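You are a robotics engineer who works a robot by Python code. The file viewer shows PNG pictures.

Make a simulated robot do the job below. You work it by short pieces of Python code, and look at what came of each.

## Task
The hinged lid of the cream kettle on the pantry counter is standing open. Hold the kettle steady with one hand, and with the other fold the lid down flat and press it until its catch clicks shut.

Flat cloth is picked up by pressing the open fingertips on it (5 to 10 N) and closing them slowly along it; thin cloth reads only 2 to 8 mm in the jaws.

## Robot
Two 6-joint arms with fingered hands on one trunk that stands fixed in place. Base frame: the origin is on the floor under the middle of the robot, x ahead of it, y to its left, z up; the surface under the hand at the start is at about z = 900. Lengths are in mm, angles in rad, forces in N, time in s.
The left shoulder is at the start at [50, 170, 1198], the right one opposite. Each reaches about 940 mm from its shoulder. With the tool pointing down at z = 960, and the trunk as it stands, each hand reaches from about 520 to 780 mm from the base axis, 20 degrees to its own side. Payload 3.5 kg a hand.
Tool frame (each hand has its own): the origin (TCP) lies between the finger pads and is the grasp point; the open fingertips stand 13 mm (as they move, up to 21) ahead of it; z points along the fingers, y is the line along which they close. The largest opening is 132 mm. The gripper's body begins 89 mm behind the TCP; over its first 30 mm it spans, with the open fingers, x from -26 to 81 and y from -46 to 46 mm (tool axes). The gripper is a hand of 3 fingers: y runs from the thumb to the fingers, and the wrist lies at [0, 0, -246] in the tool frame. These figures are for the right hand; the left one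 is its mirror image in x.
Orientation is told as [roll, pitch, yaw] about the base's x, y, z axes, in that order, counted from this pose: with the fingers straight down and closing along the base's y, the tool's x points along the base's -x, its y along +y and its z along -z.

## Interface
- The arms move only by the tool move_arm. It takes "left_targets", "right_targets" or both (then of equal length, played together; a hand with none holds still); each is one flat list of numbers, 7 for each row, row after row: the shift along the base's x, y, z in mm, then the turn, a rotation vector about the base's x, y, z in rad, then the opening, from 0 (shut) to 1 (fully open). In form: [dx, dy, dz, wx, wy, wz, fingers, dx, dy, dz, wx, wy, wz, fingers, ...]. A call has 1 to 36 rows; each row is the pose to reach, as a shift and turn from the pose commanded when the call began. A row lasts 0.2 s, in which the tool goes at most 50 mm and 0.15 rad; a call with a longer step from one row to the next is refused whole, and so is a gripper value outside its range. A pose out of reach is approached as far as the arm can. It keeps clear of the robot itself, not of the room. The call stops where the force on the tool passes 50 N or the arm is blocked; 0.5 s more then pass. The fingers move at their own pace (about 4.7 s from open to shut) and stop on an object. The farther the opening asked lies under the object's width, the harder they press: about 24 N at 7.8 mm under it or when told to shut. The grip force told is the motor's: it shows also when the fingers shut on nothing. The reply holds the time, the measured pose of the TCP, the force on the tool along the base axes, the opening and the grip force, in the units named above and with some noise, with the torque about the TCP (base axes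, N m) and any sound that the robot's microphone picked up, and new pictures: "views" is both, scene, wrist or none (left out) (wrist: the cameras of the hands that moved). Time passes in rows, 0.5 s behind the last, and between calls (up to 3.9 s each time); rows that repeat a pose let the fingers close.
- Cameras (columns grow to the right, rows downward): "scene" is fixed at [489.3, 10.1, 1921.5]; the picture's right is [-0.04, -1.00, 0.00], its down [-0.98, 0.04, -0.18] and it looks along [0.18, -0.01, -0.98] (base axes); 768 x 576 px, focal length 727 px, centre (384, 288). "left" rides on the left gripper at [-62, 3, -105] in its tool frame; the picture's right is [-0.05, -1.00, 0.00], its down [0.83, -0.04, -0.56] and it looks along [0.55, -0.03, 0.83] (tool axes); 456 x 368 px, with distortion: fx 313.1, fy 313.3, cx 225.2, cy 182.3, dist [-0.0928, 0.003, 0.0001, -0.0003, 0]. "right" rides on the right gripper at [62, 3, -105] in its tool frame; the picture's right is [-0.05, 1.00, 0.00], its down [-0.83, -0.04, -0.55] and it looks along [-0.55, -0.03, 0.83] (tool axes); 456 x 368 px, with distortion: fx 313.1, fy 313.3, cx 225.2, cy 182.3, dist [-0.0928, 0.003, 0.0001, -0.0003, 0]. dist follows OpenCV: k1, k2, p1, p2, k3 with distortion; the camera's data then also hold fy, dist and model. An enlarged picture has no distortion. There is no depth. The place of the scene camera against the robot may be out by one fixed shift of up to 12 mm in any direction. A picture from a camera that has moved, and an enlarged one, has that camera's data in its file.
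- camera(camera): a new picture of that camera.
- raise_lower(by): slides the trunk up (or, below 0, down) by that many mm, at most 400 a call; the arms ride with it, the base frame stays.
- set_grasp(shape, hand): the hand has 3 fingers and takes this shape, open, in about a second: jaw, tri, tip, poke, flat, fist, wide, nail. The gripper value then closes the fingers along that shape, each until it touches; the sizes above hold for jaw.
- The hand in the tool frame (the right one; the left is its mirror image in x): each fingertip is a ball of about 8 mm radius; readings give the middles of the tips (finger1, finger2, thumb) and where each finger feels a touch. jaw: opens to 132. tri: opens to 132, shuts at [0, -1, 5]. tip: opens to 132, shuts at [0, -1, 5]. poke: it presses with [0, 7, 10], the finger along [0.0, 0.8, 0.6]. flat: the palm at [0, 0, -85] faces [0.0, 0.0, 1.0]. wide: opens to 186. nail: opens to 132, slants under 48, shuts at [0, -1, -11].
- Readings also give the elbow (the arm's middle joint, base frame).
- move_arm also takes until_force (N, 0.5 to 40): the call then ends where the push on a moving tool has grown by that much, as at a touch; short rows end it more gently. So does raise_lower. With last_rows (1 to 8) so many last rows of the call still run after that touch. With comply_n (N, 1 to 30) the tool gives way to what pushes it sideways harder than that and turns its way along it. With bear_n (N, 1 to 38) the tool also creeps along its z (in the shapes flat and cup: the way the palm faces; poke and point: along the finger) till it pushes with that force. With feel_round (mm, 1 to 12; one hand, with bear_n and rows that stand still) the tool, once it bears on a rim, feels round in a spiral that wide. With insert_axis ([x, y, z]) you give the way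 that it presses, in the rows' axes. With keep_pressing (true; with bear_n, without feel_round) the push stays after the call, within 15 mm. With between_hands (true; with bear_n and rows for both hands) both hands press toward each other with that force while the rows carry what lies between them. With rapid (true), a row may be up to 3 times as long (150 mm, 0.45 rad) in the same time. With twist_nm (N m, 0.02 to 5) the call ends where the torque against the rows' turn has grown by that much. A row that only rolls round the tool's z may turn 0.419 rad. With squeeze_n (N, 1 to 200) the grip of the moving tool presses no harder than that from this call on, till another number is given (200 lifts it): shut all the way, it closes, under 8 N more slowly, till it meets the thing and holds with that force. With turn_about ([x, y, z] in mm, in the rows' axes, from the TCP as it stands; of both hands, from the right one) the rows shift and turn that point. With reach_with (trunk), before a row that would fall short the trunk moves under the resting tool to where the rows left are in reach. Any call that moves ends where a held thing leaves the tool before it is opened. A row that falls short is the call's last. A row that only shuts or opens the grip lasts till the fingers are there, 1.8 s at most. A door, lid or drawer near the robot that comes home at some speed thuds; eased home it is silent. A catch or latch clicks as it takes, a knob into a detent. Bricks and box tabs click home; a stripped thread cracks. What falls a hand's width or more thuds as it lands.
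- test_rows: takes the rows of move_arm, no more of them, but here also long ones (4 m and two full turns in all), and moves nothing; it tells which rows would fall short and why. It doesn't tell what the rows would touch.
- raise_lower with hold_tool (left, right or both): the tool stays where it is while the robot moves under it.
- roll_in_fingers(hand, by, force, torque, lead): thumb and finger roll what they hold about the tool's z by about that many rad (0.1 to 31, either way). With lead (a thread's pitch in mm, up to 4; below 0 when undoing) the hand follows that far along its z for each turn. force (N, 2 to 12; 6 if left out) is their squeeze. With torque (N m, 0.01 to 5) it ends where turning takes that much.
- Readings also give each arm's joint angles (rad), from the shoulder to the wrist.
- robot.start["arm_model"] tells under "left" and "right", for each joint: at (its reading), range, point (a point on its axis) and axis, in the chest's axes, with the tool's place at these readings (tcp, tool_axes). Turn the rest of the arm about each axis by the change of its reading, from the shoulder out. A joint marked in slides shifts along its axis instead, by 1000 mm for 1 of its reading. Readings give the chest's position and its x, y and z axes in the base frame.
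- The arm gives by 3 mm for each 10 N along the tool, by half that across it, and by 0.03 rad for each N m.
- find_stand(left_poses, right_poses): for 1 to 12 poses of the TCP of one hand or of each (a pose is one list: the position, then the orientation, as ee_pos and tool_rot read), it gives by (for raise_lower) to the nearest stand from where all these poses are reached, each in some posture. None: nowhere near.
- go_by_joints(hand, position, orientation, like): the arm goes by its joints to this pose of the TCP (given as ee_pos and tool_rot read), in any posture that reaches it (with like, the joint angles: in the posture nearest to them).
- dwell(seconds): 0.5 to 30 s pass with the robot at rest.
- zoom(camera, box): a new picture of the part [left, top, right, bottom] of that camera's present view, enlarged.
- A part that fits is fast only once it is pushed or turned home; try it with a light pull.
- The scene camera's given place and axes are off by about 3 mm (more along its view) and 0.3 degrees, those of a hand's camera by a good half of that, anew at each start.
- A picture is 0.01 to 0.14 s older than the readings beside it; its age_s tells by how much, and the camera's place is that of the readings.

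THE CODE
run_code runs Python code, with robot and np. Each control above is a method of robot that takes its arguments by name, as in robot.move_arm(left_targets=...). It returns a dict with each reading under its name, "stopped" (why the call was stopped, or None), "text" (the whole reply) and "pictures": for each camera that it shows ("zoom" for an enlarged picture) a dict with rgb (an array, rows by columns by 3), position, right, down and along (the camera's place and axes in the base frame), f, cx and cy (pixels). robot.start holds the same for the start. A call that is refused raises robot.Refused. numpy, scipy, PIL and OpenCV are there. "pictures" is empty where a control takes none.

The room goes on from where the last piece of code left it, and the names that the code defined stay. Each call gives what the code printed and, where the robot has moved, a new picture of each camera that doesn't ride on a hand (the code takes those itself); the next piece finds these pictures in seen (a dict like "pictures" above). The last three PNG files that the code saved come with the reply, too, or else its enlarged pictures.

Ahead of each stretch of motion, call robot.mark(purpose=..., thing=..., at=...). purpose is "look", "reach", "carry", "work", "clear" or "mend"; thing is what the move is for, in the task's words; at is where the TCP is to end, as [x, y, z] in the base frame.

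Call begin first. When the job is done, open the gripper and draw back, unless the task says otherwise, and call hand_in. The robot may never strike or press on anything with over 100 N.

Request:
begin()

```text
The code runs in /workdir/runs/start0.
clock: 0.0
left_ee_pos: [682.6, 170.5, 1104.1]
left_tool_rot: [0.0, -0.001, 0.0]
left_ft_force: [0.4, 0.3, -0.1]
left_ft_torque: [0.0, 0.02, 0.01]
left_gripper_width: 131.9
left_finger_force: 0.2
left_shape: jaw
left_fingertips: [[-11.1, 74.5, 5.6], [12.2, 74.8, 5.4], [0.0, -75.6, 4.0]]
left_joint angles: [0.0, 1.81, 0.0, 0.23, 0.0, -1.81, 1.571]
left_elbow: [585.3, 170.9, 1328.0]
right_ee_pos: [682.0, -170.4, 1079.0]
right_tool_rot: [0.0, 0.0, 0.001]
right_ft_force: [-0.1, 0.0, -0.4]
right_ft_torque: [0.01, -0.01, -0.02]
right_gripper_width: 131.8
right_finger_force: 0.0
right_shape: jaw
right_fingertips: [[12.9, 74.1, 4.9], [-12.0, 73.5, 4.8], [-0.7, -75.2, 4.7]]
right_joint angles: [0.0, 1.772, 0.0, 0.225, 0.0, -1.772, -1.571]
right_elbow: [582.8, -169.9, 1308.9]
trunk travel left (down, up): [-683.0, 27.0]
chest position: [1.7, 0.3, 1197.1]
chest axes: [[1.0, 0.0, -0.0004], [0.0, 1.0, 0.0], [0.0004, 0.0, 1.0]]
at 0 s; pictures: scene
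```

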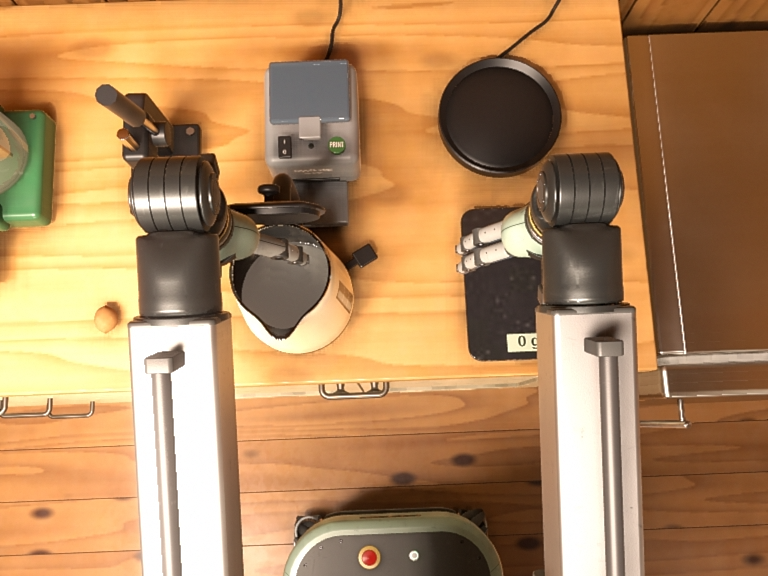

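```python
from PIL import Image
import json
def save(p,name):
    Image.fromarray(np.asarray(p['rgb']).astype('uint8')).save(name)
print(robot.start.keys())
print(robot.start['arm_model'])
z=robot.zoom(camera='scene',box=[200,150,420,370])
save(z['pictures']['zoom'],'z.png')
print({k:v for k,v in z['pictures']['zoom'].items() if k!='rgb'}, z['pictures']['zoom']['rgb'].shape)
l=robot.camera(camera='left'); r=robot.camera(camera='right')
save(l['pictures']['left'],'l.png'); save(r['pictures']['right'],'r.png')
print({k:v for k,v in l['pictures']['left'].items() if k!='rgb'})
print({k:v for k,v in r['pictures']['right'].items() if k!='rgb'})
Z0=z['pictures']['zoom'];L0=l['pictures']['left'];R0=r['pictures']['right']
S0=robot.start['pictures']['scene']
print({k:v for k,v in S0.items() if k!='rgb'})
```

```text
dict_keys(['stopped', 'text', 'clock', 'left_ee_pos', 'left_tool_rot', 'left_ft_force', 'left_ft_torque', 'left_gripper_width', 'left_finger_force', 'left_shape', 'left_fingertips', 'left_joint angles', 'left_elbow', 'right_ee_pos', 'right_tool_rot', 'right_ft_force', 'right_ft_torque', 'right_gripper_width', 'right_finger_force', 'right_shape', 'right_fingertips', 'right_joint angles', 'right_elbow', 'trunk travel left (down, up)', 'chest position', 'chest axes', 'pictures', 'arm_model'])
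{'left': {'at': [0.0, 1.80956, 0.00017, 0.23091, 0.0, -1.80938, 1.5708], 'range': [[-1.8675, 1.8675], [0.66323, 2.40855], [0.0, 0.0], [0.0, 0.27925], [-2.86234, 2.86234], [-2.00713, 2.00713], [-3.00197, 3.00197]], 'point': [[49.6, 170.0, -129.3], [49.5, 170.0, 0.7], [341.0, 170.0, 71.8], [584.7, 170.0, 131.2], [584.7, 170.0, 131.2], [681.8, 170.0, 154.9], [681.9, 170.0, 89.9]], 'axis': [[-0.0004, 0.0, 1.0], [0.0, -1.0, 0.0], [0.0, 0.0, 0.0], [0.9716, 0.0, 0.2368], [-0.9716, 0.0, -0.2368], [0.0, -1.0, 0.0], [-0.0005, 0.0, 1.0]], 'slides': [False, False, False, True, False, False, False], 'tcp': [681.9, 170.0, -91.5], 'tool_axes': [[-1.0, 0.0, -0.0005], [0.0, 1.0, 0.0], [0.0005, 0.0, -1.0]]}, 'right': {'at': [0.0, 1.77099, 0.0, 0.22497, 0.0, -1.77099, -1.5708], 'range': [[-1.8675, 1.8675], [0.66323, 2.40855], [0.0, 0.0], [0.0, 0.27925], [-2.86234, 2.86234], [-2.00713, 2.00713], [-3.00197, 3.00197]], 'point': [[49.6, -170.0, -129.3], [49.5, -170.0, 0.7], [343.5, -170.0, 60.5], [583.5, -170.0, 109.3], [583.5, -170.0, 109.3], [681.5, -170.0, 129.2], [681.5, -170.0, 64.2]], 'axis': [[0.0004, 0.0, -1.0], [0.0, -1.0, 0.0], [0.0, 0.0, 0.0], [0.98, 0.0, 0.1992], [0.98, 0.0, 0.1992], [0.0, -1.0, 0.0], [0.0004, 0.0, -1.0]], 'slides': [False, False, False, True, False, False, False], 'tcp': [681.6, -170.0, -117.2], 'tool_axes': [[-1.0, 0.0001, -0.0004], [0.0001, 1.0, 0.0], [0.0004, 0.0, -1.0]]}}
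{'position': array([ 489.3,   10.1, 1921.5]), 'right': array([-0.0409, -0.9992,  0.    ]), 'down': array([-0.9834,  0.0403, -0.1768]), 'along': array([ 0.1767, -0.0072, -0.9842]), 'f': 1903.5, 'cx': 577.7, 'cy': 361.3, 'age_s': 0.055} (576, 768, 3)
{'position': array([ 742.4,  173.1, 1209.6]), 'right': array([ 5.040e-02, -9.988e-01,  3.000e-04]), 'down': array([-0.8304, -0.0418,  0.5556]), 'along': array([-0.5548, -0.0282, -0.8315]), 'f': 313.1, 'cx': 225.2, 'cy': 182.3, 'fy': 313.3, 'dist': array([-0.0928,  0.003 ,  0.0001, -0.0003,  0.    ]), 'model': 'radial', 'age_s': 0.052}
{'position': array([ 621.7, -167.9, 1184.4]), 'right': array([5.110e-02, 9.986e-01, 9.000e-04]), 'down': array([ 0.8305, -0.0431,  0.5553]), 'along': array([ 0.5547, -0.0276, -0.8316]), 'f': 313.1, 'cx': 225.2, 'cy': 182.3, 'fy': 313.3, 'dist': array([-0.0928,  0.003 ,  0.0001, -0.0003,  0.    ]), 'model': 'radial', 'age_s': 0.051}
{'position': array([ 489.3,   10.1, 1921.5]), 'right': array([-0.0409, -0.9992,  0.    ]), 'down': array([-0.9834,  0.0403, -0.1768]), 'along': array([ 0.1767, -0.0072, -0.9842]), 'f': 727.0, 'cx': 384.0, 'cy': 288.0, 'age_s': 0.055}
at 0 s; pictures: z.png, l.png, r.png
```

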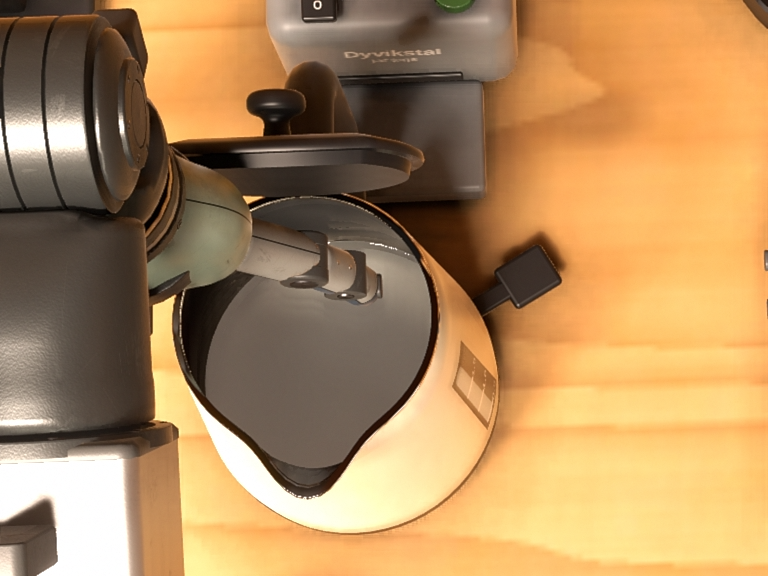

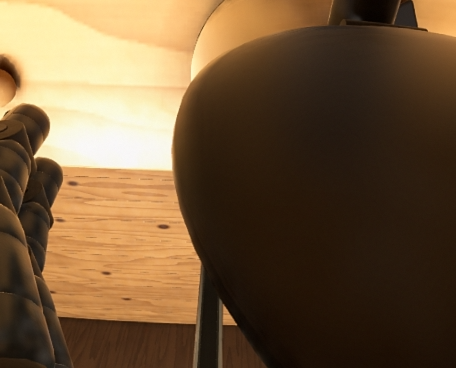

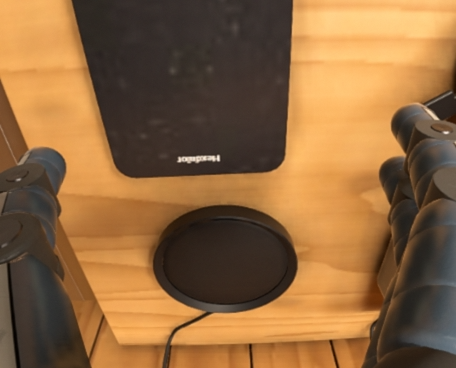

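```python
z1=robot.zoom(camera='scene',box=[220,160,348,256])['pictures']['zoom']; save(z1,'z1.png')
z2=robot.zoom(camera='scene',box=[210,215,402,359])['pictures']['zoom']; save(z2,'z2.png')
z3=robot.zoom(camera='left',box=[152,0,456,228])['pictures']['zoom']
a=np.asarray(z3['rgb']).astype(float)/255
Image.fromarray((a**0.5*255).astype('uint8')).save('z3.png')
for z in (z1,z2,z3): print({k:v for k,v in z.items() if k!='rgb'}, z['rgb'].shape)
```

```text
{'position': array([ 489.3,   10.1, 1921.5]), 'right': array([-0.0409, -0.9992,  0.    ]), 'down': array([-0.9834,  0.0403, -0.1768]), 'along': array([ 0.1767, -0.0072, -0.9842]), 'f': 4362.3, 'cx': 984.0, 'cy': 768.0, 'age_s': 0.055} (576, 768, 3)
{'position': array([ 489.3,   10.1, 1921.5]), 'right': array([-0.0409, -0.9992,  0.    ]), 'down': array([-0.9834,  0.0403, -0.1768]), 'along': array([ 0.1767, -0.0072, -0.9842]), 'f': 2908.2, 'cx': 696.0, 'cy': 292.0, 'age_s': 0.055} (576, 768, 3)
{'position': array([ 742.4,  173.1, 1209.6]), 'right': array([ 5.040e-02, -9.988e-01,  3.000e-04]), 'down': array([-0.8304, -0.0418,  0.5556]), 'along': array([-0.5548, -0.0282, -0.8315]), 'f': 430.0, 'cx': 104.5, 'cy': 291.5, 'age_s': 0.052} (373, 456, 3)
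at 0 s; pictures: z1.png, z2.png, z3.png
```

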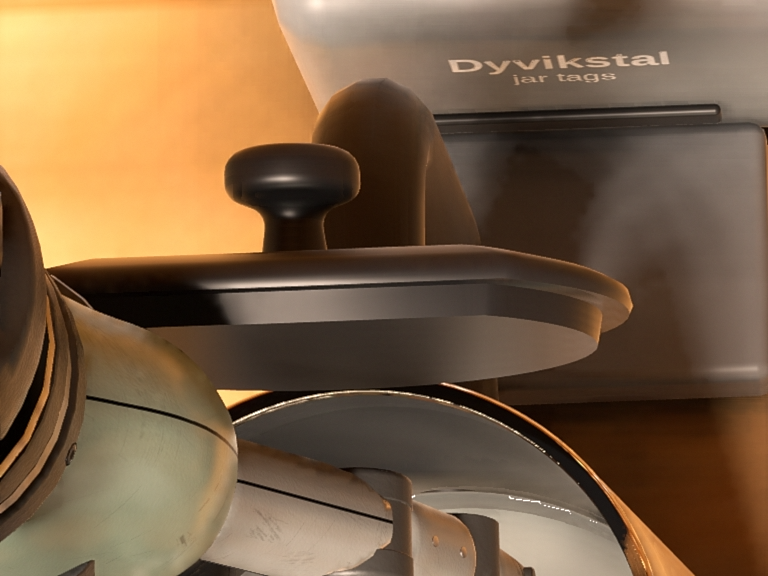

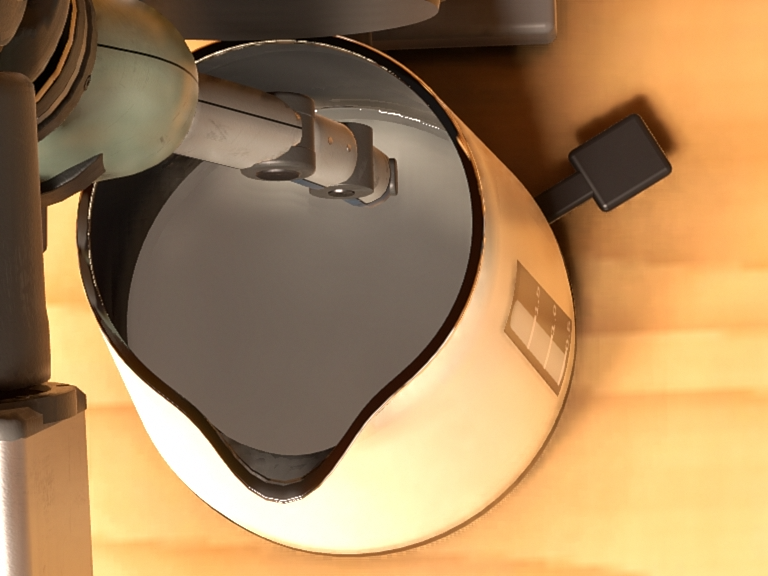

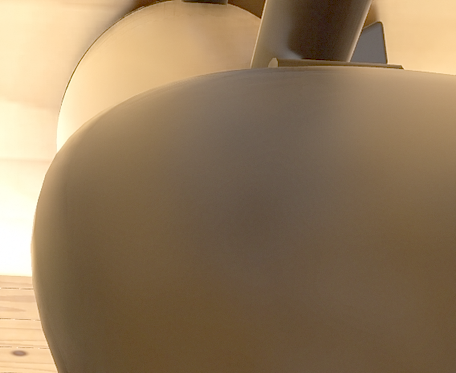

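```python
import cv2
from scipy.optimize import least_squares
from scipy.spatial.transform import Rotation as Rot
def ray(p,u,v):
    if 'dist' in p and p.get('dist') is not None:
        K=np.array([[p['f'],0,p['cx']],[0,p.get('fy',p['f']),p['cy']],[0,0,1.]])
        x,y=cv2.undistortPoints(np.array([[[u,v]]],float),K,np.array(p['dist'],float))[0,0]
    else:
        x=(u-p['cx'])/p['f'];y=(v-p['cy'])/p['f']
    d=np.array(p['along'])+x*np.array(p['right'])+y*np.array(p['down'])
    return np.array(p['position'],float),d/np.linalg.norm(d)
def atz(p,u,v,z):
    o,d=ray(p,u,v);return o+d*(z-o[2])/d[2]
def proj(p,P):
    P=np.atleast_2d(P)-np.array(p['position'])
    c=np.stack([P@p['right'],P@p['down'],P@p['along']],1)
    x=c[:,0]/c[:,2];y=c[:,1]/c[:,2]
    if 'dist' in p and p.get('dist') is not None:
        k1,k2,p1,p2,k3=p['dist'];r2=x*x+y*y;s=1+k1*r2+k2*r2*r2
        x,y=x*s+2*p1*x*y+p2*(r2+2*x*x),y*s+p1*(r2+2*y*y)+2*p2*x*y
    return np.stack([p['cx']+p['f']*x,p['cy']+p.get('fy',p['f'])*y],1)
def circ(P):
    P=np.array(P)[:,:2]
    A=np.c_[2*P,np.ones(len(P))];s=np.linalg.lstsq(A,(P**2).sum(1),rcond=None)[0]
    r=np.sqrt(s[2]+s[0]**2+s[1]**2)
    return s[:2].round(1),round(r,1),(np.linalg.norm(P-s[:2],axis=1)-r).round(1)
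base=[(555,230),(570,275),(577,325),(572,385),(551,440),(510,492),(460,528),(400,550),(345,556),(290,548),(240,530),(200,500)]
print('base',circ([atz(z2,u,v,905) for u,v in base]))
rim=[(290,37),(345,38),(400,65),(445,110),(475,165),(485,225),(477,285),(455,332),(420,372),(140,378),(105,333),(84,280),(78,230),(84,190),(200,52),(245,38)]
for zz in (1040,1060,1070,1080,1090):
    print(zz,circ([atz(z2,u,v,zz) for u,v in rim]), 'spout',atz(z2,283,503,zz).round(1))
print('plug',atz(z2,620,162,915),'egg',atz(S0,106,318,920))
print('scale',[atz(S0,u,v,920).round() for u,v in [(461,210),(469,360)]])
print('printer',[atz(S0,u,v,905).round() for u,v in [(348,226),(295,226),(348,181)]], atz(S0,360,178,940), atz(S0,357,62,1000))
print('edge',atz(S0,300,383,900),atz(S0,500,377,900))
```

```text
base (array([662.4, 124.4]), np.float64(79.6), array([ 0.4, -0.4, -0.5,  0.2,  0.5,  0.3, -0. , -0.3, -0.2, -0.3,  0.4,
        0. ]))
1040 (array([672.5, 130.7]), np.float64(62.7), array([-1.3,  1. ,  0.5, -0.1,  0. , -0. ,  0.2,  0.1, -0.5,  0.1, -0.1,
       -0. ,  0.3,  0.2, -0. , -0.3])) spout [ 587.6  131.8 1040. ]
1060 (array([668.3, 128. ]), np.float64(61.3), array([-1.3,  0.9,  0.5, -0.1,  0. , -0. ,  0.2,  0.1, -0.5,  0.1, -0.1,
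       -0. ,  0.3,  0.2, -0. , -0.3])) spout [ 585.3  129.  1060. ]
1070 (array([666.2, 126.6]), np.float64(60.6), array([-1.3,  0.9,  0.5, -0.1,  0. , -0. ,  0.2,  0.1, -0.5,  0.1, -0.1,
       -0. ,  0.3,  0.2, -0. , -0.3])) spout [ 584.2  127.6 1070. ]
1080 (array([664.1, 125.3]), np.float64(59.9), array([-1.3,  0.9,  0.5, -0.1,  0. , -0. ,  0.2,  0.1, -0.5,  0.1, -0.1,
       -0. ,  0.3,  0.2, -0. , -0.3])) spout [ 583.1  126.3 1080. ]
1090 (array([662.1, 123.9]), np.float64(59.2), array([-1.3,  0.9,  0.5, -0.1,  0. , -0. ,  0.2,  0.1, -0.5,  0.1, -0.1,
       -0. ,  0.3,  0.2, -0. , -0.3])) spout [ 582.   124.9 1090. ]
plug [717.88746948  27.73998152 915.        ] egg [642.59068589 390.44990318 920.        ]
scale [array([ 778., -112.,  920.]), array([ 564., -110.,  920.])]
printer [array([765.,  51., 905.]), array([768., 127., 905.]), array([832.,  49., 905.])] [824.35557775  30.28287664 940.        ] [ 969.19499681   27.33653991 1000.        ]
edge [542.96677015 125.21695514 900.        ] [ 539.86019095 -154.11546701  900.        ]
at 0 s; pictures: none, as the robot has not moved
```

```python
def aty(p,u,v,y):
    o,d=ray(p,u,v);return o+d*(y-o[1])/d[1]
for n,(u,v) in dict(knobtop=(292,160),knobmid=(292,178),stem=(295,245),handle_far=(378,80),handle_mid=(370,150),handle_near=(372,240)).items():
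    print(n,aty(z1,u,v,123.6).round(1))
print('lid right tip',[aty(z1,633,308,y).round(1) for y in (62,64,66,68)])
print('skirt right tip',[aty(z1,600,343,y).round(1) for y in (68,70,72,74)])
# left camera
for n,(u,v) in dict(hingeL=(272,63),hingeR=(403,68),hL=(252,67),hR=(350,62)).items():
    print(n,[atz(z3,u,v,zz).round(1) for zz in (1080,1090,1100)])
a=np.asarray(L0['rgb']).astype(float)/255
Image.fromarray((a**0.5*255).astype('uint8')).resize((1140,920),Image.BICUBIC).save('l.png')
print('left base', [atz(z3,u,v,905).round(1) for u,v in [(57,140),(62,100),(78,60),(110,25),(150,5)]])
print(circ([atz(z3,u,v,905).round(1) for u,v in [(57,140),(62,100),(78,60),(110,25),(150,5),(235,6),(260,18)]]))
```

```text
knobtop [ 738.8  123.6 1173.9]
knobmid [ 735.4  123.6 1174.2]
stem [ 723.7  123.6 1171.8]
handle_far [ 795.1  123.6 1054.9]
handle_mid [ 775.2  123.6 1069.2]
handle_near [ 756.4  123.6 1068.5]
lid right tip [array([ 702.8,   62. , 1194.7]), array([ 711.1,   64. , 1166.7]), array([ 719.3,   66. , 1138.7]), array([ 727.5,   68. , 1110.7])]
skirt right tip [array([ 697.4,   68. , 1192.8]), array([ 704.6,   70. , 1167.6]), array([ 711.8,   72. , 1142.4]), array([ 718.9,   74. , 1117.3])]
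hingeL [array([ 731.6,  127.7, 1080. ]), array([ 732.4,  131.2, 1090. ]), array([ 733.3,  134.7, 1100. ])]
hingeR [array([ 732.2,   92.1, 1080. ]), array([ 733. ,   98.4, 1090. ]), array([ 733.8,  104.6, 1100. ])]
hL [array([ 730.4,  132.8, 1080. ]), array([ 731.3,  135.9, 1090. ]), array([ 732.2,  139. , 1100. ])]
hR [array([ 732.9,  106.9, 1080. ]), array([ 733.6,  112. , 1090. ]), array([ 734.4,  117.1, 1100. ])]
left base [array([663. , 201.8, 905. ]), array([688.8, 198.3, 905. ]), array([712.5, 188.1, 905. ]), array([732.2, 169.2, 905. ]), array([743.4, 146.2, 905. ])]
(array([665.3, 118.3]), np.float64(83.7), array([-0.1, -0.3,  0.6,  0.4, -0.7, -0.5,  0.6]))
at 0 s; pictures: l.png
```

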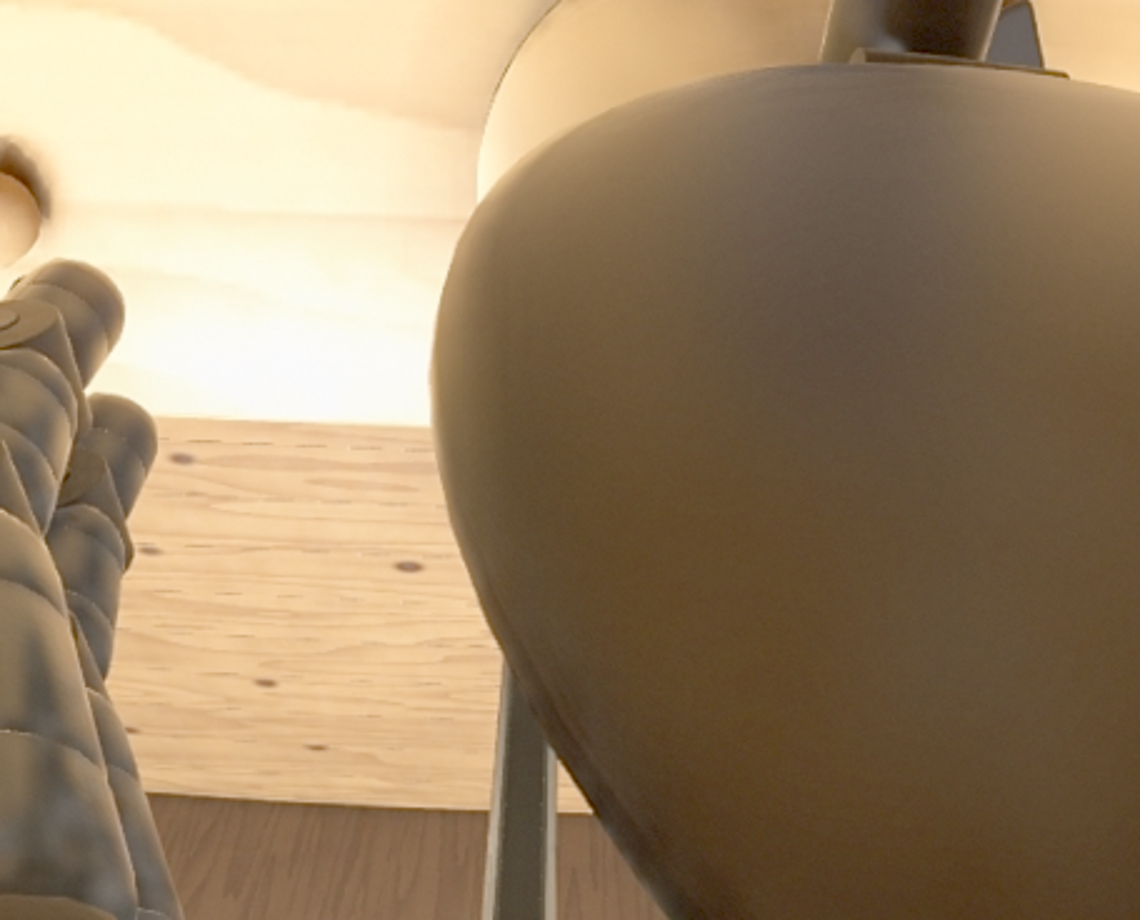

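```python
pts=np.array([(800,65),(700,82),(600,115),(520,160),(470,215),(443,290),(430,380),(437,470),(460,560),(500,655),(560,750),(620,845),(672,918),(1000,68),(1140,88)])/2.5-0.3
def res(q,R):
    C=q[:3];a=q[3];yw=q[4]
    n=np.array([np.sin(a)*np.cos(yw),np.sin(a)*np.sin(yw),np.cos(a)])
    out=[]
    for u,v in pts:
        o,d=ray(L0,u,v);t=(C-o)@n/(d@n);out.append(np.linalg.norm(o+t*d-C)-R)
    out.append(yw*30)
    return out
for R in (55,57,59,61):
    s=least_squares(res,[715,122,1150,1.4,0],args=(R,))
    print(R,s.x[:3].round(1),np.degrees(s.x[3:]).round(1),np.round(s.fun,1))
z4=robot.zoom(camera='scene',box=[430,200,558,296])['pictures']['zoom']
im=np.array(z4['rgb']).copy()
for P in ([682-12.5,-170.4+74,1074],[682+12,-170.4+74,1074]):
    u,v=proj(z4,P)[0];cv2.circle(im,(int(u),int(v)),int(8*z4['f']/870),(255,0,0),1)
Image.fromarray(im).save('z4.png')
im=np.array(z2['rgb']).copy()
u,v=proj(z2,[682.6,170.5-75.3,1100])[0];cv2.circle(im,(int(u),int(v)),int(8*z2['f']/840),(255,0,0),1)
Image.fromarray(im).save('z2.png')
```

```text
55 [ 727.9  123.8 1170.6] [82.5  1.5] [ 0.2 -0.4 -0.3  0.2  0.2 -0.1  0.1  0.2  0.2  0.2 -0.1 -0.2 -0.2 -0.
  0.1  0.8]
57 [ 727.3  122.1 1169. ] [82.5  1.5] [ 0.2 -0.4 -0.3  0.2  0.2 -0.1  0.   0.2  0.3  0.2 -0.1 -0.2 -0.2 -0.
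  0.1  0.8]
59 [ 726.8  120.3 1167.5] [82.5  1.6] [ 0.3 -0.4 -0.3  0.2  0.2 -0.1  0.   0.2  0.3  0.2 -0.1 -0.2 -0.2 -0.
  0.1  0.8]
61 [ 726.2  118.6 1165.9] [82.4  1.6] [ 0.3 -0.4 -0.3  0.2  0.2 -0.2  0.   0.2  0.3  0.2 -0.2 -0.2 -0.2 -0.
  0.1  0.8]
at 0 s; pictures: z4.png, z2.png
```

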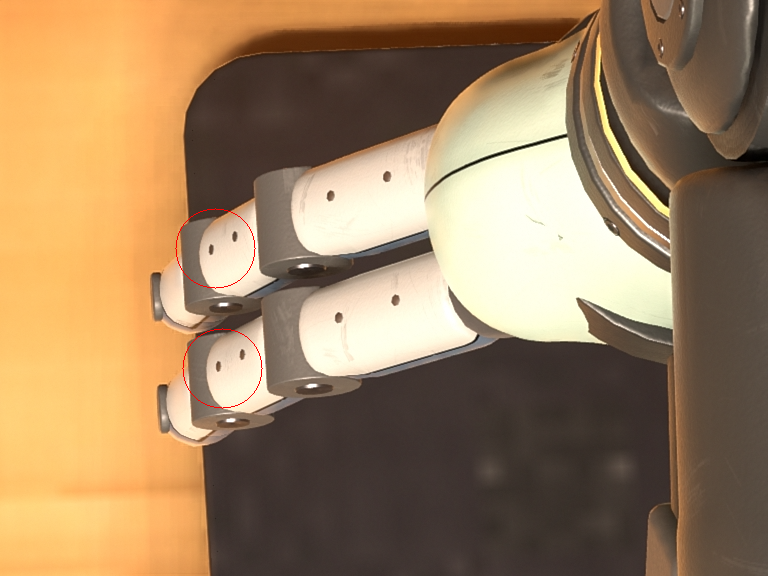

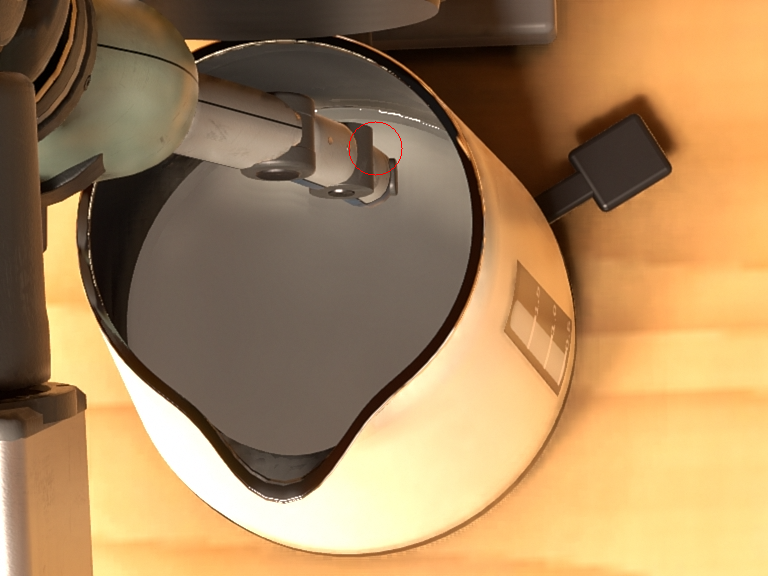

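```python
R00=np.diag([-1.,1,-1])
def RPY(r,p,y): return Rot.from_euler('xyz',[r,p,y])
def rd(r,keys=('ee_pos','tool_rot','ft_force','ft_torque','gripper_width','finger_force','fingertips')):
    print(r['text'])
def bez(P,s):
    P=[np.array(p,float) for p in P]
    while len(P)>1: P=[a*(1-s)+b*s for a,b in zip(P[:-1],P[1:])]
    return P[0]
def ease(t): return 0.5*t+0.5*(3*t*t-2*t**3)
def slerp(A,B,s): return Rot.from_rotvec((B*A.inv()).as_rotvec()*s)*A
def rows(p0,r0,poses):
    out=[]
    for p,r,g in poses: out+=list(np.array(p)-p0)+list((r*r0.inv()).as_rotvec())+[g]
    return [float(x) for x in out]
def steps(p0,r0,poses):
    ps=[(p0,r0,0)]+poses
    return max(np.linalg.norm(np.array(a[0])-b[0]) for a,b in zip(ps,ps[1:])),max((b[1]*a[1].inv()).magnitude() for a,b in zip(ps,ps[1:]))
def T(p,r,q): return np.array(p)+(r.as_matrix()@R00@np.atleast_2d(q).T).T
def atx(p,u,v,x):
    o,d=ray(p,u,v);return o+d*(x-o[0])/d[0]
print('joints',[ (atx(z4,u,v,675)+[9,-3,0]-[682,-170.4,1079]).round() for u,v in [(307,270),(226,306)]])
K=np.array([671.,121.])
Lp=np.array([682.6,170.5,1104.1]);Lr=RPY(0,0,0);Rp=np.array([682.,-170.4,1079.]);Rr=RPY(0,0,0)
Rg=RPY(0,np.radians(-70),np.radians(60)); zg=Rg.apply([0,0,-1])
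G=np.r_[K,1005.]-3*zg; Pre=G-125*zg
N=15
Rposes=[(bez([Rp,Pre-50*zg+[15,0,0],Pre],ease(i/N)),slerp(Rr,Rg,ease(i/N)),1.0) for i in range(1,N+1)]
L1=np.array([682.6,205,1245.]);Lr1=RPY(0,np.radians(-10),0)
Lposes=[(bez([Lp,Lp+[0,35,45],L1],ease(i/N)),slerp(Lr,Lr1,np.clip((ease(i/N)-0.45)/0.55,0,1)),1.0) for i in range(1,N+1)]
print(G,Pre,steps(Rp,Rr,Rposes),steps(Lp,Lr,Lposes))
for p,r,g in Rposes:
    q=T(p,r,[[12,101,-13],[-12,101,-13],[0,-102,-13],[81,0,-100]])
    print(p.round(),np.linalg.norm(q[:,:2]-K,axis=1).round(),q[:,2].round(),q[2].round())
print(robot.test_rows(left_targets=rows(Lp,Lr,Lposes),right_targets=rows(Rp,Rr,Rposes))['text'])
print(robot.test_rows(right_targets=rows(Rp,Rr,Rposes+[(G,Rg,1)]))['text'])
```

```text
joints [array([ 2., 62., 54.]), array([ 2., 74., 27.])]
[ 669.59046107  118.55860696 1006.02606043] [ 610.85967227   16.83389679 1048.77857835] (np.float64(19.98587944868668), 0.13024089175459025) (np.float64(12.691265420754172), 0.026420876488102724)
[ 676. -159. 1078.] [180. 179. 382. 297.] [1093. 1094. 1088. 1174.] [ 679. -261. 1088.]
[ 668. -145. 1077.] [169. 165. 368. 293.] [1094. 1096. 1084. 1168.] [ 676. -247. 1084.]
[ 660. -128. 1075.] [158. 150. 351. 291.] [1094. 1098. 1079. 1159.] [ 673. -230. 1079.]
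[ 651. -111. 1073.] [149. 138. 333. 288.] [1094. 1100. 1074. 1149.] [ 670. -212. 1074.]
[ 643.  -93. 1071.] [144. 129. 313. 287.] [1093. 1101. 1069. 1136.] [ 668. -192. 1069.]
[ 635.  -75. 1069.] [142. 125. 293. 285.] [1091. 1101. 1064. 1123.] [ 668. -172. 1064.]
[ 628.  -58. 1066.] [144. 125. 273. 283.] [1088. 1100. 1060. 1108.] [ 668. -152. 1060.]
[ 622.  -43. 1064.] [148. 129. 254. 280.] [1083. 1098. 1057. 1092.] [ 670. -133. 1057.]
[ 617.  -29. 1061.] [153. 136. 236. 277.] [1078. 1094. 1054. 1076.] [ 673. -115. 1054.]
[ 614.  -17. 1059.] [158. 143. 219. 272.] [1072. 1090. 1053. 1061.] [ 676.  -98. 1053.]
[ 611.   -6. 1056.] [163. 149. 204. 266.] [1065. 1085. 1052. 1047.] [ 680.  -83. 1052.]
[ 610.    2. 1054.] [166. 155. 192. 259.] [1059. 1079. 1052. 1034.] [ 683.  -70. 1052.]
[ 610.    9. 1052.] [168. 159. 181. 253.] [1052. 1074. 1052. 1023.] [ 687.  -59. 1052.]
[ 610.   13. 1050.] [169. 162. 173. 247.] [1047. 1069. 1053. 1014.] [ 690.  -51. 1053.]
[ 611.   17. 1049.] [170. 163. 167. 242.] [1042. 1065. 1053. 1007.] [ 693.  -45. 1053.]
right hand would fall short: row 15 (row 15: joint 6 at its end (1 is at the shoulder); short by 4.0 mm and 0.07 rad; another posture of the arm reaches the last pose; with reach_with the robot looks for a place from which the rows are in reach)
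left fingertips at the last pose, as now bent (base frame): [[695.0, 279.0, 1244.0], [671.0, 279.0, 1240.0], [683.0, 130.0, 1243.0]]
right fingertips at the last pose, as now bent (base frame): [[547.0, 55.0, 1037.0], [551.0, 62.0, 1060.0], [678.0, -17.0, 1049.0]]
right hand would fall short: row 15, 16 (row 15: joint 6 at its end (1 is at the shoulder); short by 4.0 mm and 0.07 rad; another posture of the arm reaches the last pose; with reach_with the robot looks for a place from which the rows are in reach)
right fingertips at the last pose, as now bent (base frame): [[606.0, 157.0, 994.0], [610.0, 164.0, 1017.0], [736.0, 85.0, 1006.0]]
at 0 s; pictures: scene
```

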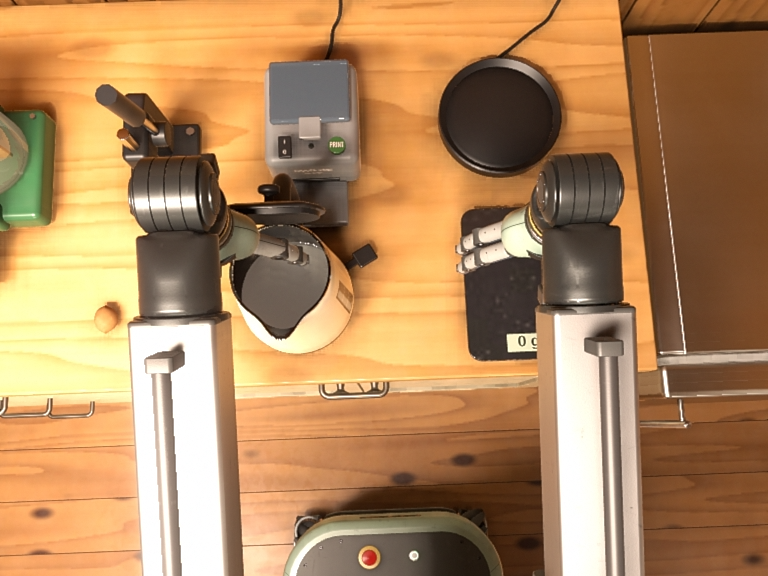

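```python
AM=robot.start['arm_model'];CH=np.array([1.0,0.,1196.5])
def fk(h,q):
    m=AM[h];R=np.eye(3);t=np.zeros(3)
    for i in range(7):
        d=q[i]-m['at'][i];a=np.array(m['axis'][i],float);p=np.array(m['point'][i],float)
        if not a.any(): continue
        a/=np.linalg.norm(a)
        if m['slides'][i]: t=t+R@(a*d*1000)
        else:
            Ri=Rot.from_rotvec(a*d).as_matrix();t=t+R@(p-Ri@p);R=R@Ri
    return CH+t+R@np.array(m['tcp']),Rot.from_matrix(R@np.array(m['tool_axes']).T@R00)
idx=[0,1,3,4,5,6]
def ik(h,p,r,q0=None):
    q0=np.array(AM[h]['at'] if q0 is None else q0,float)
    def f(x):
        q=q0.copy();q[idx]=x;pp,rr=fk(h,q)
        return np.r_[(pp-p)/300,(rr*r.inv()).as_rotvec()]
    s=least_squares(f,q0[idx]);q=q0.copy();q[idx]=s.x;return q
def track(h,poses,q=None,show=True):
    for p,r,g in poses:
        q=ik(h,np.array(p),r,q)
        if show: print(np.round(p),q[idx].round(2))
    return q
qq=track('right',Rposes,show=False)
for psi in (40,45,50,55,60):
  for pt in (20,24,28):
    r=RPY(0,np.radians(pt-90),np.radians(psi));z_=r.apply([0,0,-1]);g=np.r_[K,1005.]-3*z_
    print(psi,pt,ik('right',g,r,qq)[idx].round(2),ik('right',g-100*z_,r,qq)[idx].round(2))
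```

```text
40 20 [-0.31  1.34  0.06  1.2  -0.39 -2.89] [-0.21  1.38 -0.04  1.18 -0.49 -2.89]
40 24 [-0.31  1.38  0.06  0.96 -0.43 -2.65] [-0.22  1.44 -0.03  0.95 -0.54 -2.65]
40 28 [-0.32  1.41  0.06  0.77 -0.49 -2.47] [-0.24  1.5  -0.02  0.76 -0.61 -2.47]
45 20 [-0.27  1.35  0.06  1.25 -0.51 -2.97] [-0.15  1.39 -0.02  1.23 -0.63 -2.97]
45 24 [-0.28  1.38  0.07  1.06 -0.54 -2.79] [-0.16  1.45 -0.02  1.04 -0.66 -2.79]
45 28 [-0.28  1.42  0.07  0.89 -0.58 -2.62] [-0.18  1.5  -0.01  0.88 -0.71 -2.62]
50 20 [-0.23  1.35  0.07  1.28 -0.63 -3.03] [-0.1   1.4  -0.    1.25 -0.77 -3.03]
50 24 [-0.24  1.39  0.08  1.11 -0.64 -2.88] [-0.11  1.45  0.    1.09 -0.79 -2.88]
50 28 [-0.25  1.42  0.08  0.97 -0.68 -2.74] [-0.13  1.5   0.01  0.95 -0.82 -2.74]
55 20 [-0.2   1.36  0.09  1.28 -0.74 -3.08] [-0.05  1.4   0.02  1.26 -0.89 -3.08]
55 24 [-0.21  1.39  0.09  1.15 -0.75 -2.95] [-0.07  1.46  0.02  1.13 -0.91 -2.95]
55 28 [-0.22  1.42  0.09  1.02 -0.78 -2.83] [-0.09  1.51  0.03  1.   -0.93 -2.83]
60 20 [-0.17  1.36  0.1   1.29 -0.85 -3.11] [-0.01  1.41  0.04  1.26 -1.01 -3.11]
60 24 [-0.18  1.4   0.1   1.17 -0.86 -3.01] [-0.03  1.46  0.04  1.14 -1.02 -3.01]
60 28 [-0.19  1.43  0.11  1.05 -0.87 -2.91] [-0.05  1.51  0.05  1.04 -1.04 -2.91]
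at 0 s; pictures: none, as the robot has not moved
```

```python
Rg=RPY(0,np.radians(-65),np.radians(55)); zg=Rg.apply([0,0,-1])
G=np.r_[K,1002.]-3*zg; Pre=G-110*zg
N=15
Rposes=[(bez([Rp,Pre-40*zg+[20,0,0],Pre],ease(i/N)),slerp(Rr,Rg,ease(i/N)),1.0) for i in range(1,N+1)]
print(G,Pre,steps(Rp,Rr,Rposes))
print(min(np.linalg.norm(T(p,r,[[12,101,-13],[-12,101,-13],[0,-102,-13]])[:,:2]-K,axis=1).min() for p,r,g in Rposes))
t=robot.test_rows(left_targets=rows(Lp,Lr,Lposes),right_targets=rows(Rp,Rr,Rposes))['text'];print(t)
if 'fall short' not in t:
    robot.mark(purpose='reach',thing='cream kettle',at=[float(x) for x in Pre])
    r=robot.set_grasp(shape='wide',hand='right');print(r['right_fingertips'],r['right_gripper_width'])
    r=robot.move_arm(left_targets=rows(Lp,Lr,Lposes),right_targets=rows(Rp,Rr,Rposes),views='wrist')
    print(r['text'])
    if not r['stopped']: Lp,Lr=Lposes[-1][:2];Rp,Rr=Rposes[-1][:2]
    L1p=r['pictures']['left'];R1p=r['pictures']['right']
    def big(p,name,g=0.7,s=2):
        a=np.asarray(p['rgb']).astype(float)/255
        im=Image.fromarray((a**g*255).astype('uint8'));im.resize((im.width*s,im.height*s),Image.BICUBIC).save(name)
    big(L1p,'l.png');big(R1p,'r.png')
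```

```text
[ 669.44048963  118.77278837 1003.26785479] [ 612.25844265   37.10836195 1049.75586358] (np.float64(22.505278786082858), 0.12082685507593592)
103.24427402995616
every row is in reach
left fingertips at the last pose, as now bent (base frame): [[695.0, 279.0, 1244.0], [671.0, 279.0, 1240.0], [683.0, 130.0, 1243.0]]
right fingertips at the last pose, as now bent (base frame): [[551.0, 79.0, 1038.0], [557.0, 88.0, 1060.0], [676.0, -3.0, 1049.0]]
[[11.4, 102.5, -12.5], [-11.9, 101.9, -11.8], [0.2, -101.5, -14.7]] 185.8
clock: 5.4
left_ee_pos: [683.4, 205.5, 1247.7]
left_tool_rot: [-0.003, -0.178, -0.001]
left_ft_force: [0.1, -0.3, -0.1]
left_ft_torque: [0.03, -0.01, 0.03]
left_gripper_width: 131.9
left_finger_force: 0.1
left_shape: jaw
left_fingertips: [[-11.1, 74.5, 5.6], [12.2, 74.8, 5.4], [0.0, -75.6, 4.0]]
left_joint angles: [0.059, 2.03, 0.0, 0.239, 0.012, -1.855, 1.515]
left_elbow: [550.5, 199.3, 1444.5]
right_ee_pos: [611.3, 39.3, 1053.0]
right_tool_rot: [0.002, -1.133, 0.959]
right_ft_force: [-0.4, 0.0, 0.1]
right_ft_torque: [0.0, 0.0, 0.02]
right_gripper_width: 185.8
right_finger_force: 0.0
right_shape: wide
right_fingertips: [[12.0, 102.0, -13.3], [-11.7, 101.5, -12.6], [0.0, -101.3, -15.8]]
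right_joint angles: [-0.056, 1.478, 0.0, 0.017, 1.091, -0.934, -2.918]
right_elbow: [385.7, -151.5, 1166.9]
left joints allow a turn about the tool's z of: [4.538, -1.396]
right joints allow a turn about the tool's z of: [5.934, 0.0]
trunk travel left (down, up): [-683.0, 27.0]
chest position: [1.4, 0.4, 1197.1]
chest axes: [[1.0, 0.0, -0.0002], [0.0, 1.0, -0.0001], [0.0002, 0.0001, 1.0]]
at 5 s; pictures: scene, l.png, r.png
```

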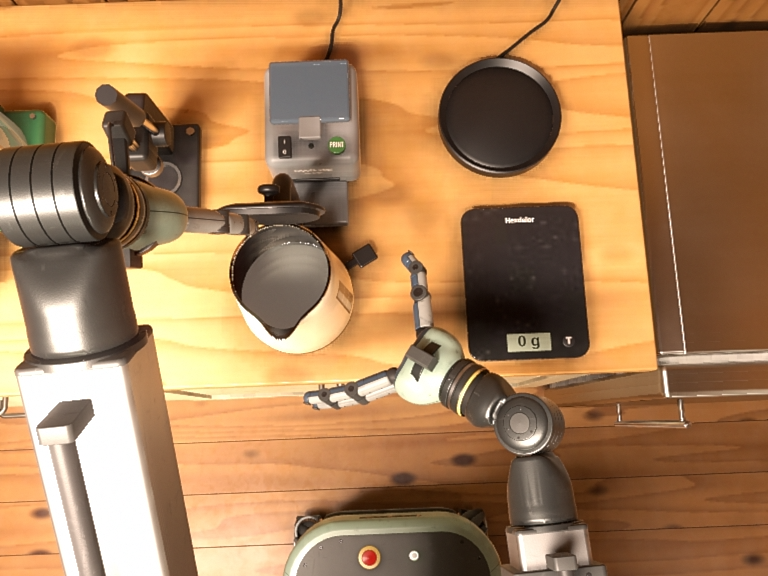

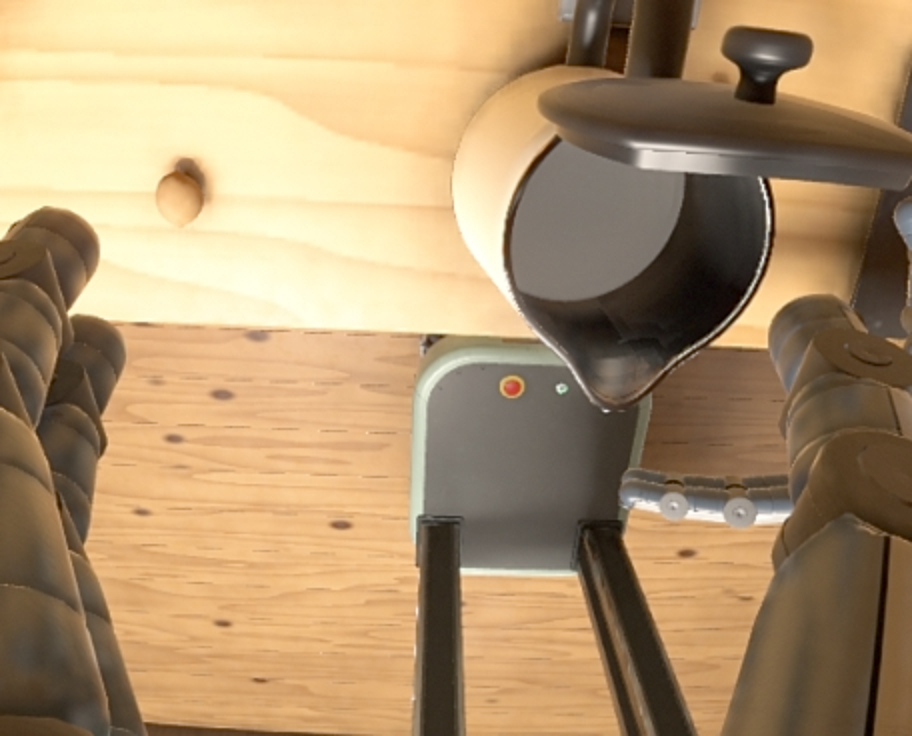

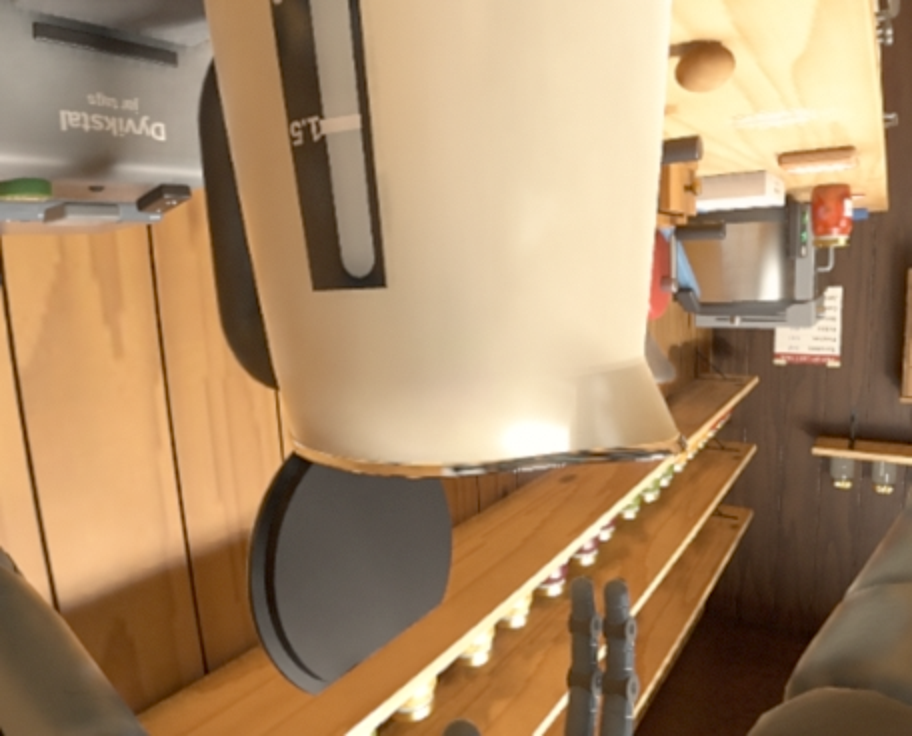

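```python
def tri(obs):
    A=np.zeros((3,3));b=np.zeros(3);L=[]
    for p,u,v in obs:
        o,d=ray(p,u,v);M=np.eye(3)-np.outer(d,d);A+=M;b+=M@o;L.append((o,M))
    X=np.linalg.solve(A,b);return X.round(1),[round(float(np.linalg.norm(M@(X-o))),1) for o,M in L]
def sh(p): 
    q=dict(p);q['position']=np.array(p['position'])+[9,-3,0];return q
h=lambda p,u,v:(p,u/2-.25,v/2-.25)
print('spout',tri([h(L1p,615,410),h(R1p,684,452),(sh(z2),283,503)]))
print('chord right under',tri([h(L1p,906,189),h(R1p,316,692),(sh(z1),490,282)]))
print('chord left under',tri([h(L1p,637,168),h(R1p,440,603)]))
print('knob top',tri([h(L1p,768,42),(sh(z1),292,172)]))
print('knob stem base',aty(*h(L1p,755,95),120.5))
print('spout base',aty(*h(R1p,645,358),121))
z5=robot.zoom(camera='scene',box=[280,230,536,422])['pictures']['zoom']; save(z5,'z5.png')
z6=robot.zoom(camera='scene',box=[100,150,356,342])['pictures']['zoom']; save(z6,'z6.png')
# rim fit
obs=[h(L1p,u,v) for u,v in [(555,137),(525,170),(507,210),(503,250),(511,292),(767,182),(775,220),(769,262),(750,300)]]+[h(R1p,u,v) for u,v in [(295,452),(320,463),(360,472),(410,476),(470,475),(520,470)]]+[(sh(z2),u,v) for u,v in rim]
def f(q):
    th=np.linspace(0,2*np.pi,1440);P=np.c_[q[0]+q[3]*np.cos(th),q[1]+q[3]*np.sin(th),np.full_like(th,q[2])]
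    out=[]
    for p,u,v in obs:
        o,d=ray(p,u,v);D=P-o;dist=np.linalg.norm(D-np.outer(D@d,d),axis=1).min()
        X=o+d*(q[2]-o[2])/d[2];out.append(dist*np.sign(np.linalg.norm(X[:2]-q[:2])-q[3]))
    return out
s=least_squares(f,[671,121,1095,59],diff_step=1e-4);print(s.x.round(1),np.round(s.fun,1))
for u,v in [(207,10),(225,120),(250,255),(277,385),(290,435),(671,10),(663,130),(652,260),(646,350)]:
    o,d=ray(*h(R1p,u,v));t=((s.x[:2]-o[:2])@d[:2])/(d[:2]@d[:2]);X=o+t*d;print('z',X[2].round(),'r',np.linalg.norm(X[:2]-s.x[:2]).round(1))
```

```text
spout (array([ 590.2,  120.9, 1097.4]), [1.6, 1.6, 0.1])
chord right under (array([ 713.9,   81.4, 1198.9]), [5.2, 4.5, 2.7])
chord left under (array([ 711. ,  156.4, 1196.4]), [3.4, 3.4])
knob top (array([ 744.1,  120.4, 1176.4]), [0.6, 0.6])
knob stem base [ 729.47026197  120.5        1173.8479949 ]
spout base [ 603.62270606  121.         1069.44228057]
[ 669.7  120.6 1095.9   59.2] [-0.4  0.8  1.6  1.5  1.8 -1.8 -0.7 -0.2 -0.2  2.8  1.   0.6  0.2 -0.1
 -0.3 -1.5  0.7  0.5 -0.1  0.2  0.1  0.3  0.1 -0.7 -0.8 -1.1 -1.  -0.7
 -0.8 -0.6 -0.7]
z 958.0 r 77.4
z 991.0 r 74.2
z 1033.0 r 69.8
z 1076.0 r 64.9
z 1093.0 r 62.2
z 965.0 r 72.6
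z 1000.0 r 69.1
z 1041.0 r 65.1
z 1070.0 r 63.0
at 5 s; pictures: z5.png, z6.png
```

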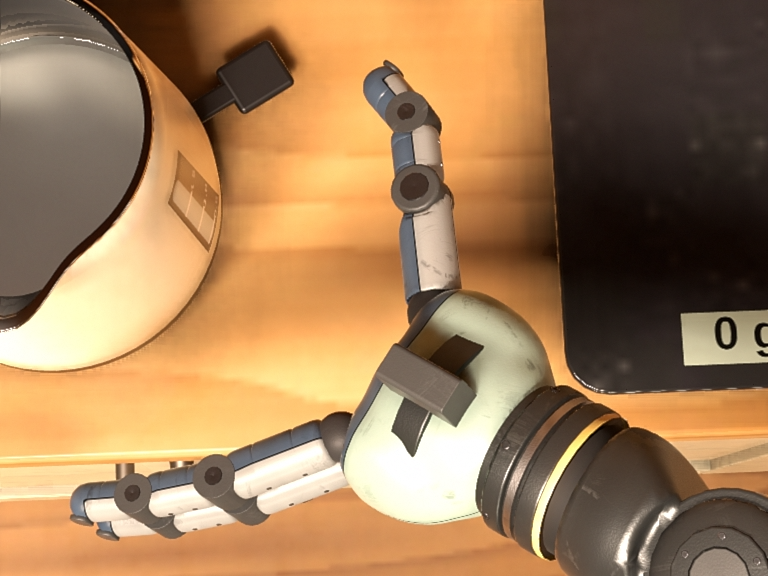

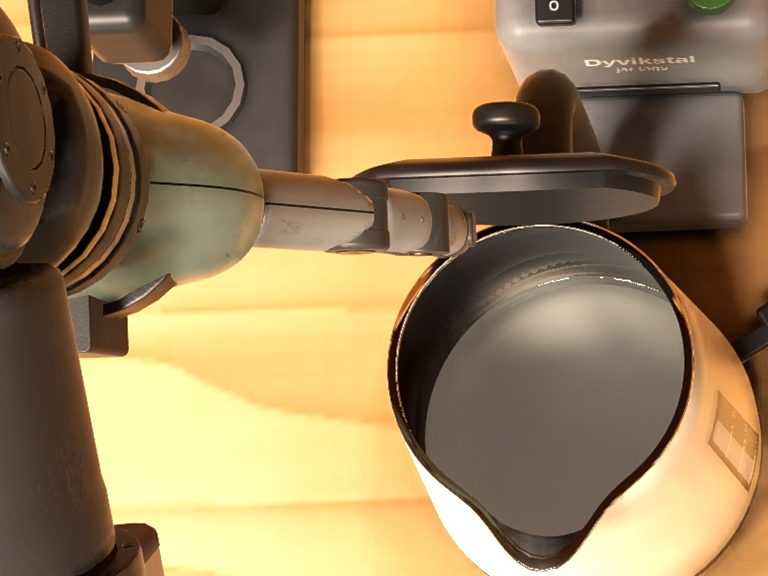

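```python
zl=robot.zoom(camera='left',box=[256,0,456,150])['pictures']['zoom'];big(zl,'zl.png',0.7)
zr=robot.zoom(camera='right',box=[100,200,290,353])['pictures']['zoom'];big(zr,'zr.png',0.6)
print(zl['rgb'].shape,zr['rgb'].shape)
X=aty(sh(z6),128,355,199.5);print(X,(Lr.as_matrix()@R00).T@(X-[683.4,205.5,1247.7]))
```

```text
(373, 456, 3) (373, 456, 3)
[ 627.33220046  199.5        1338.79267385] [ 39.39792687  -6.         -99.44484266]
at 5 s; pictures: zl.png, zr.png
```

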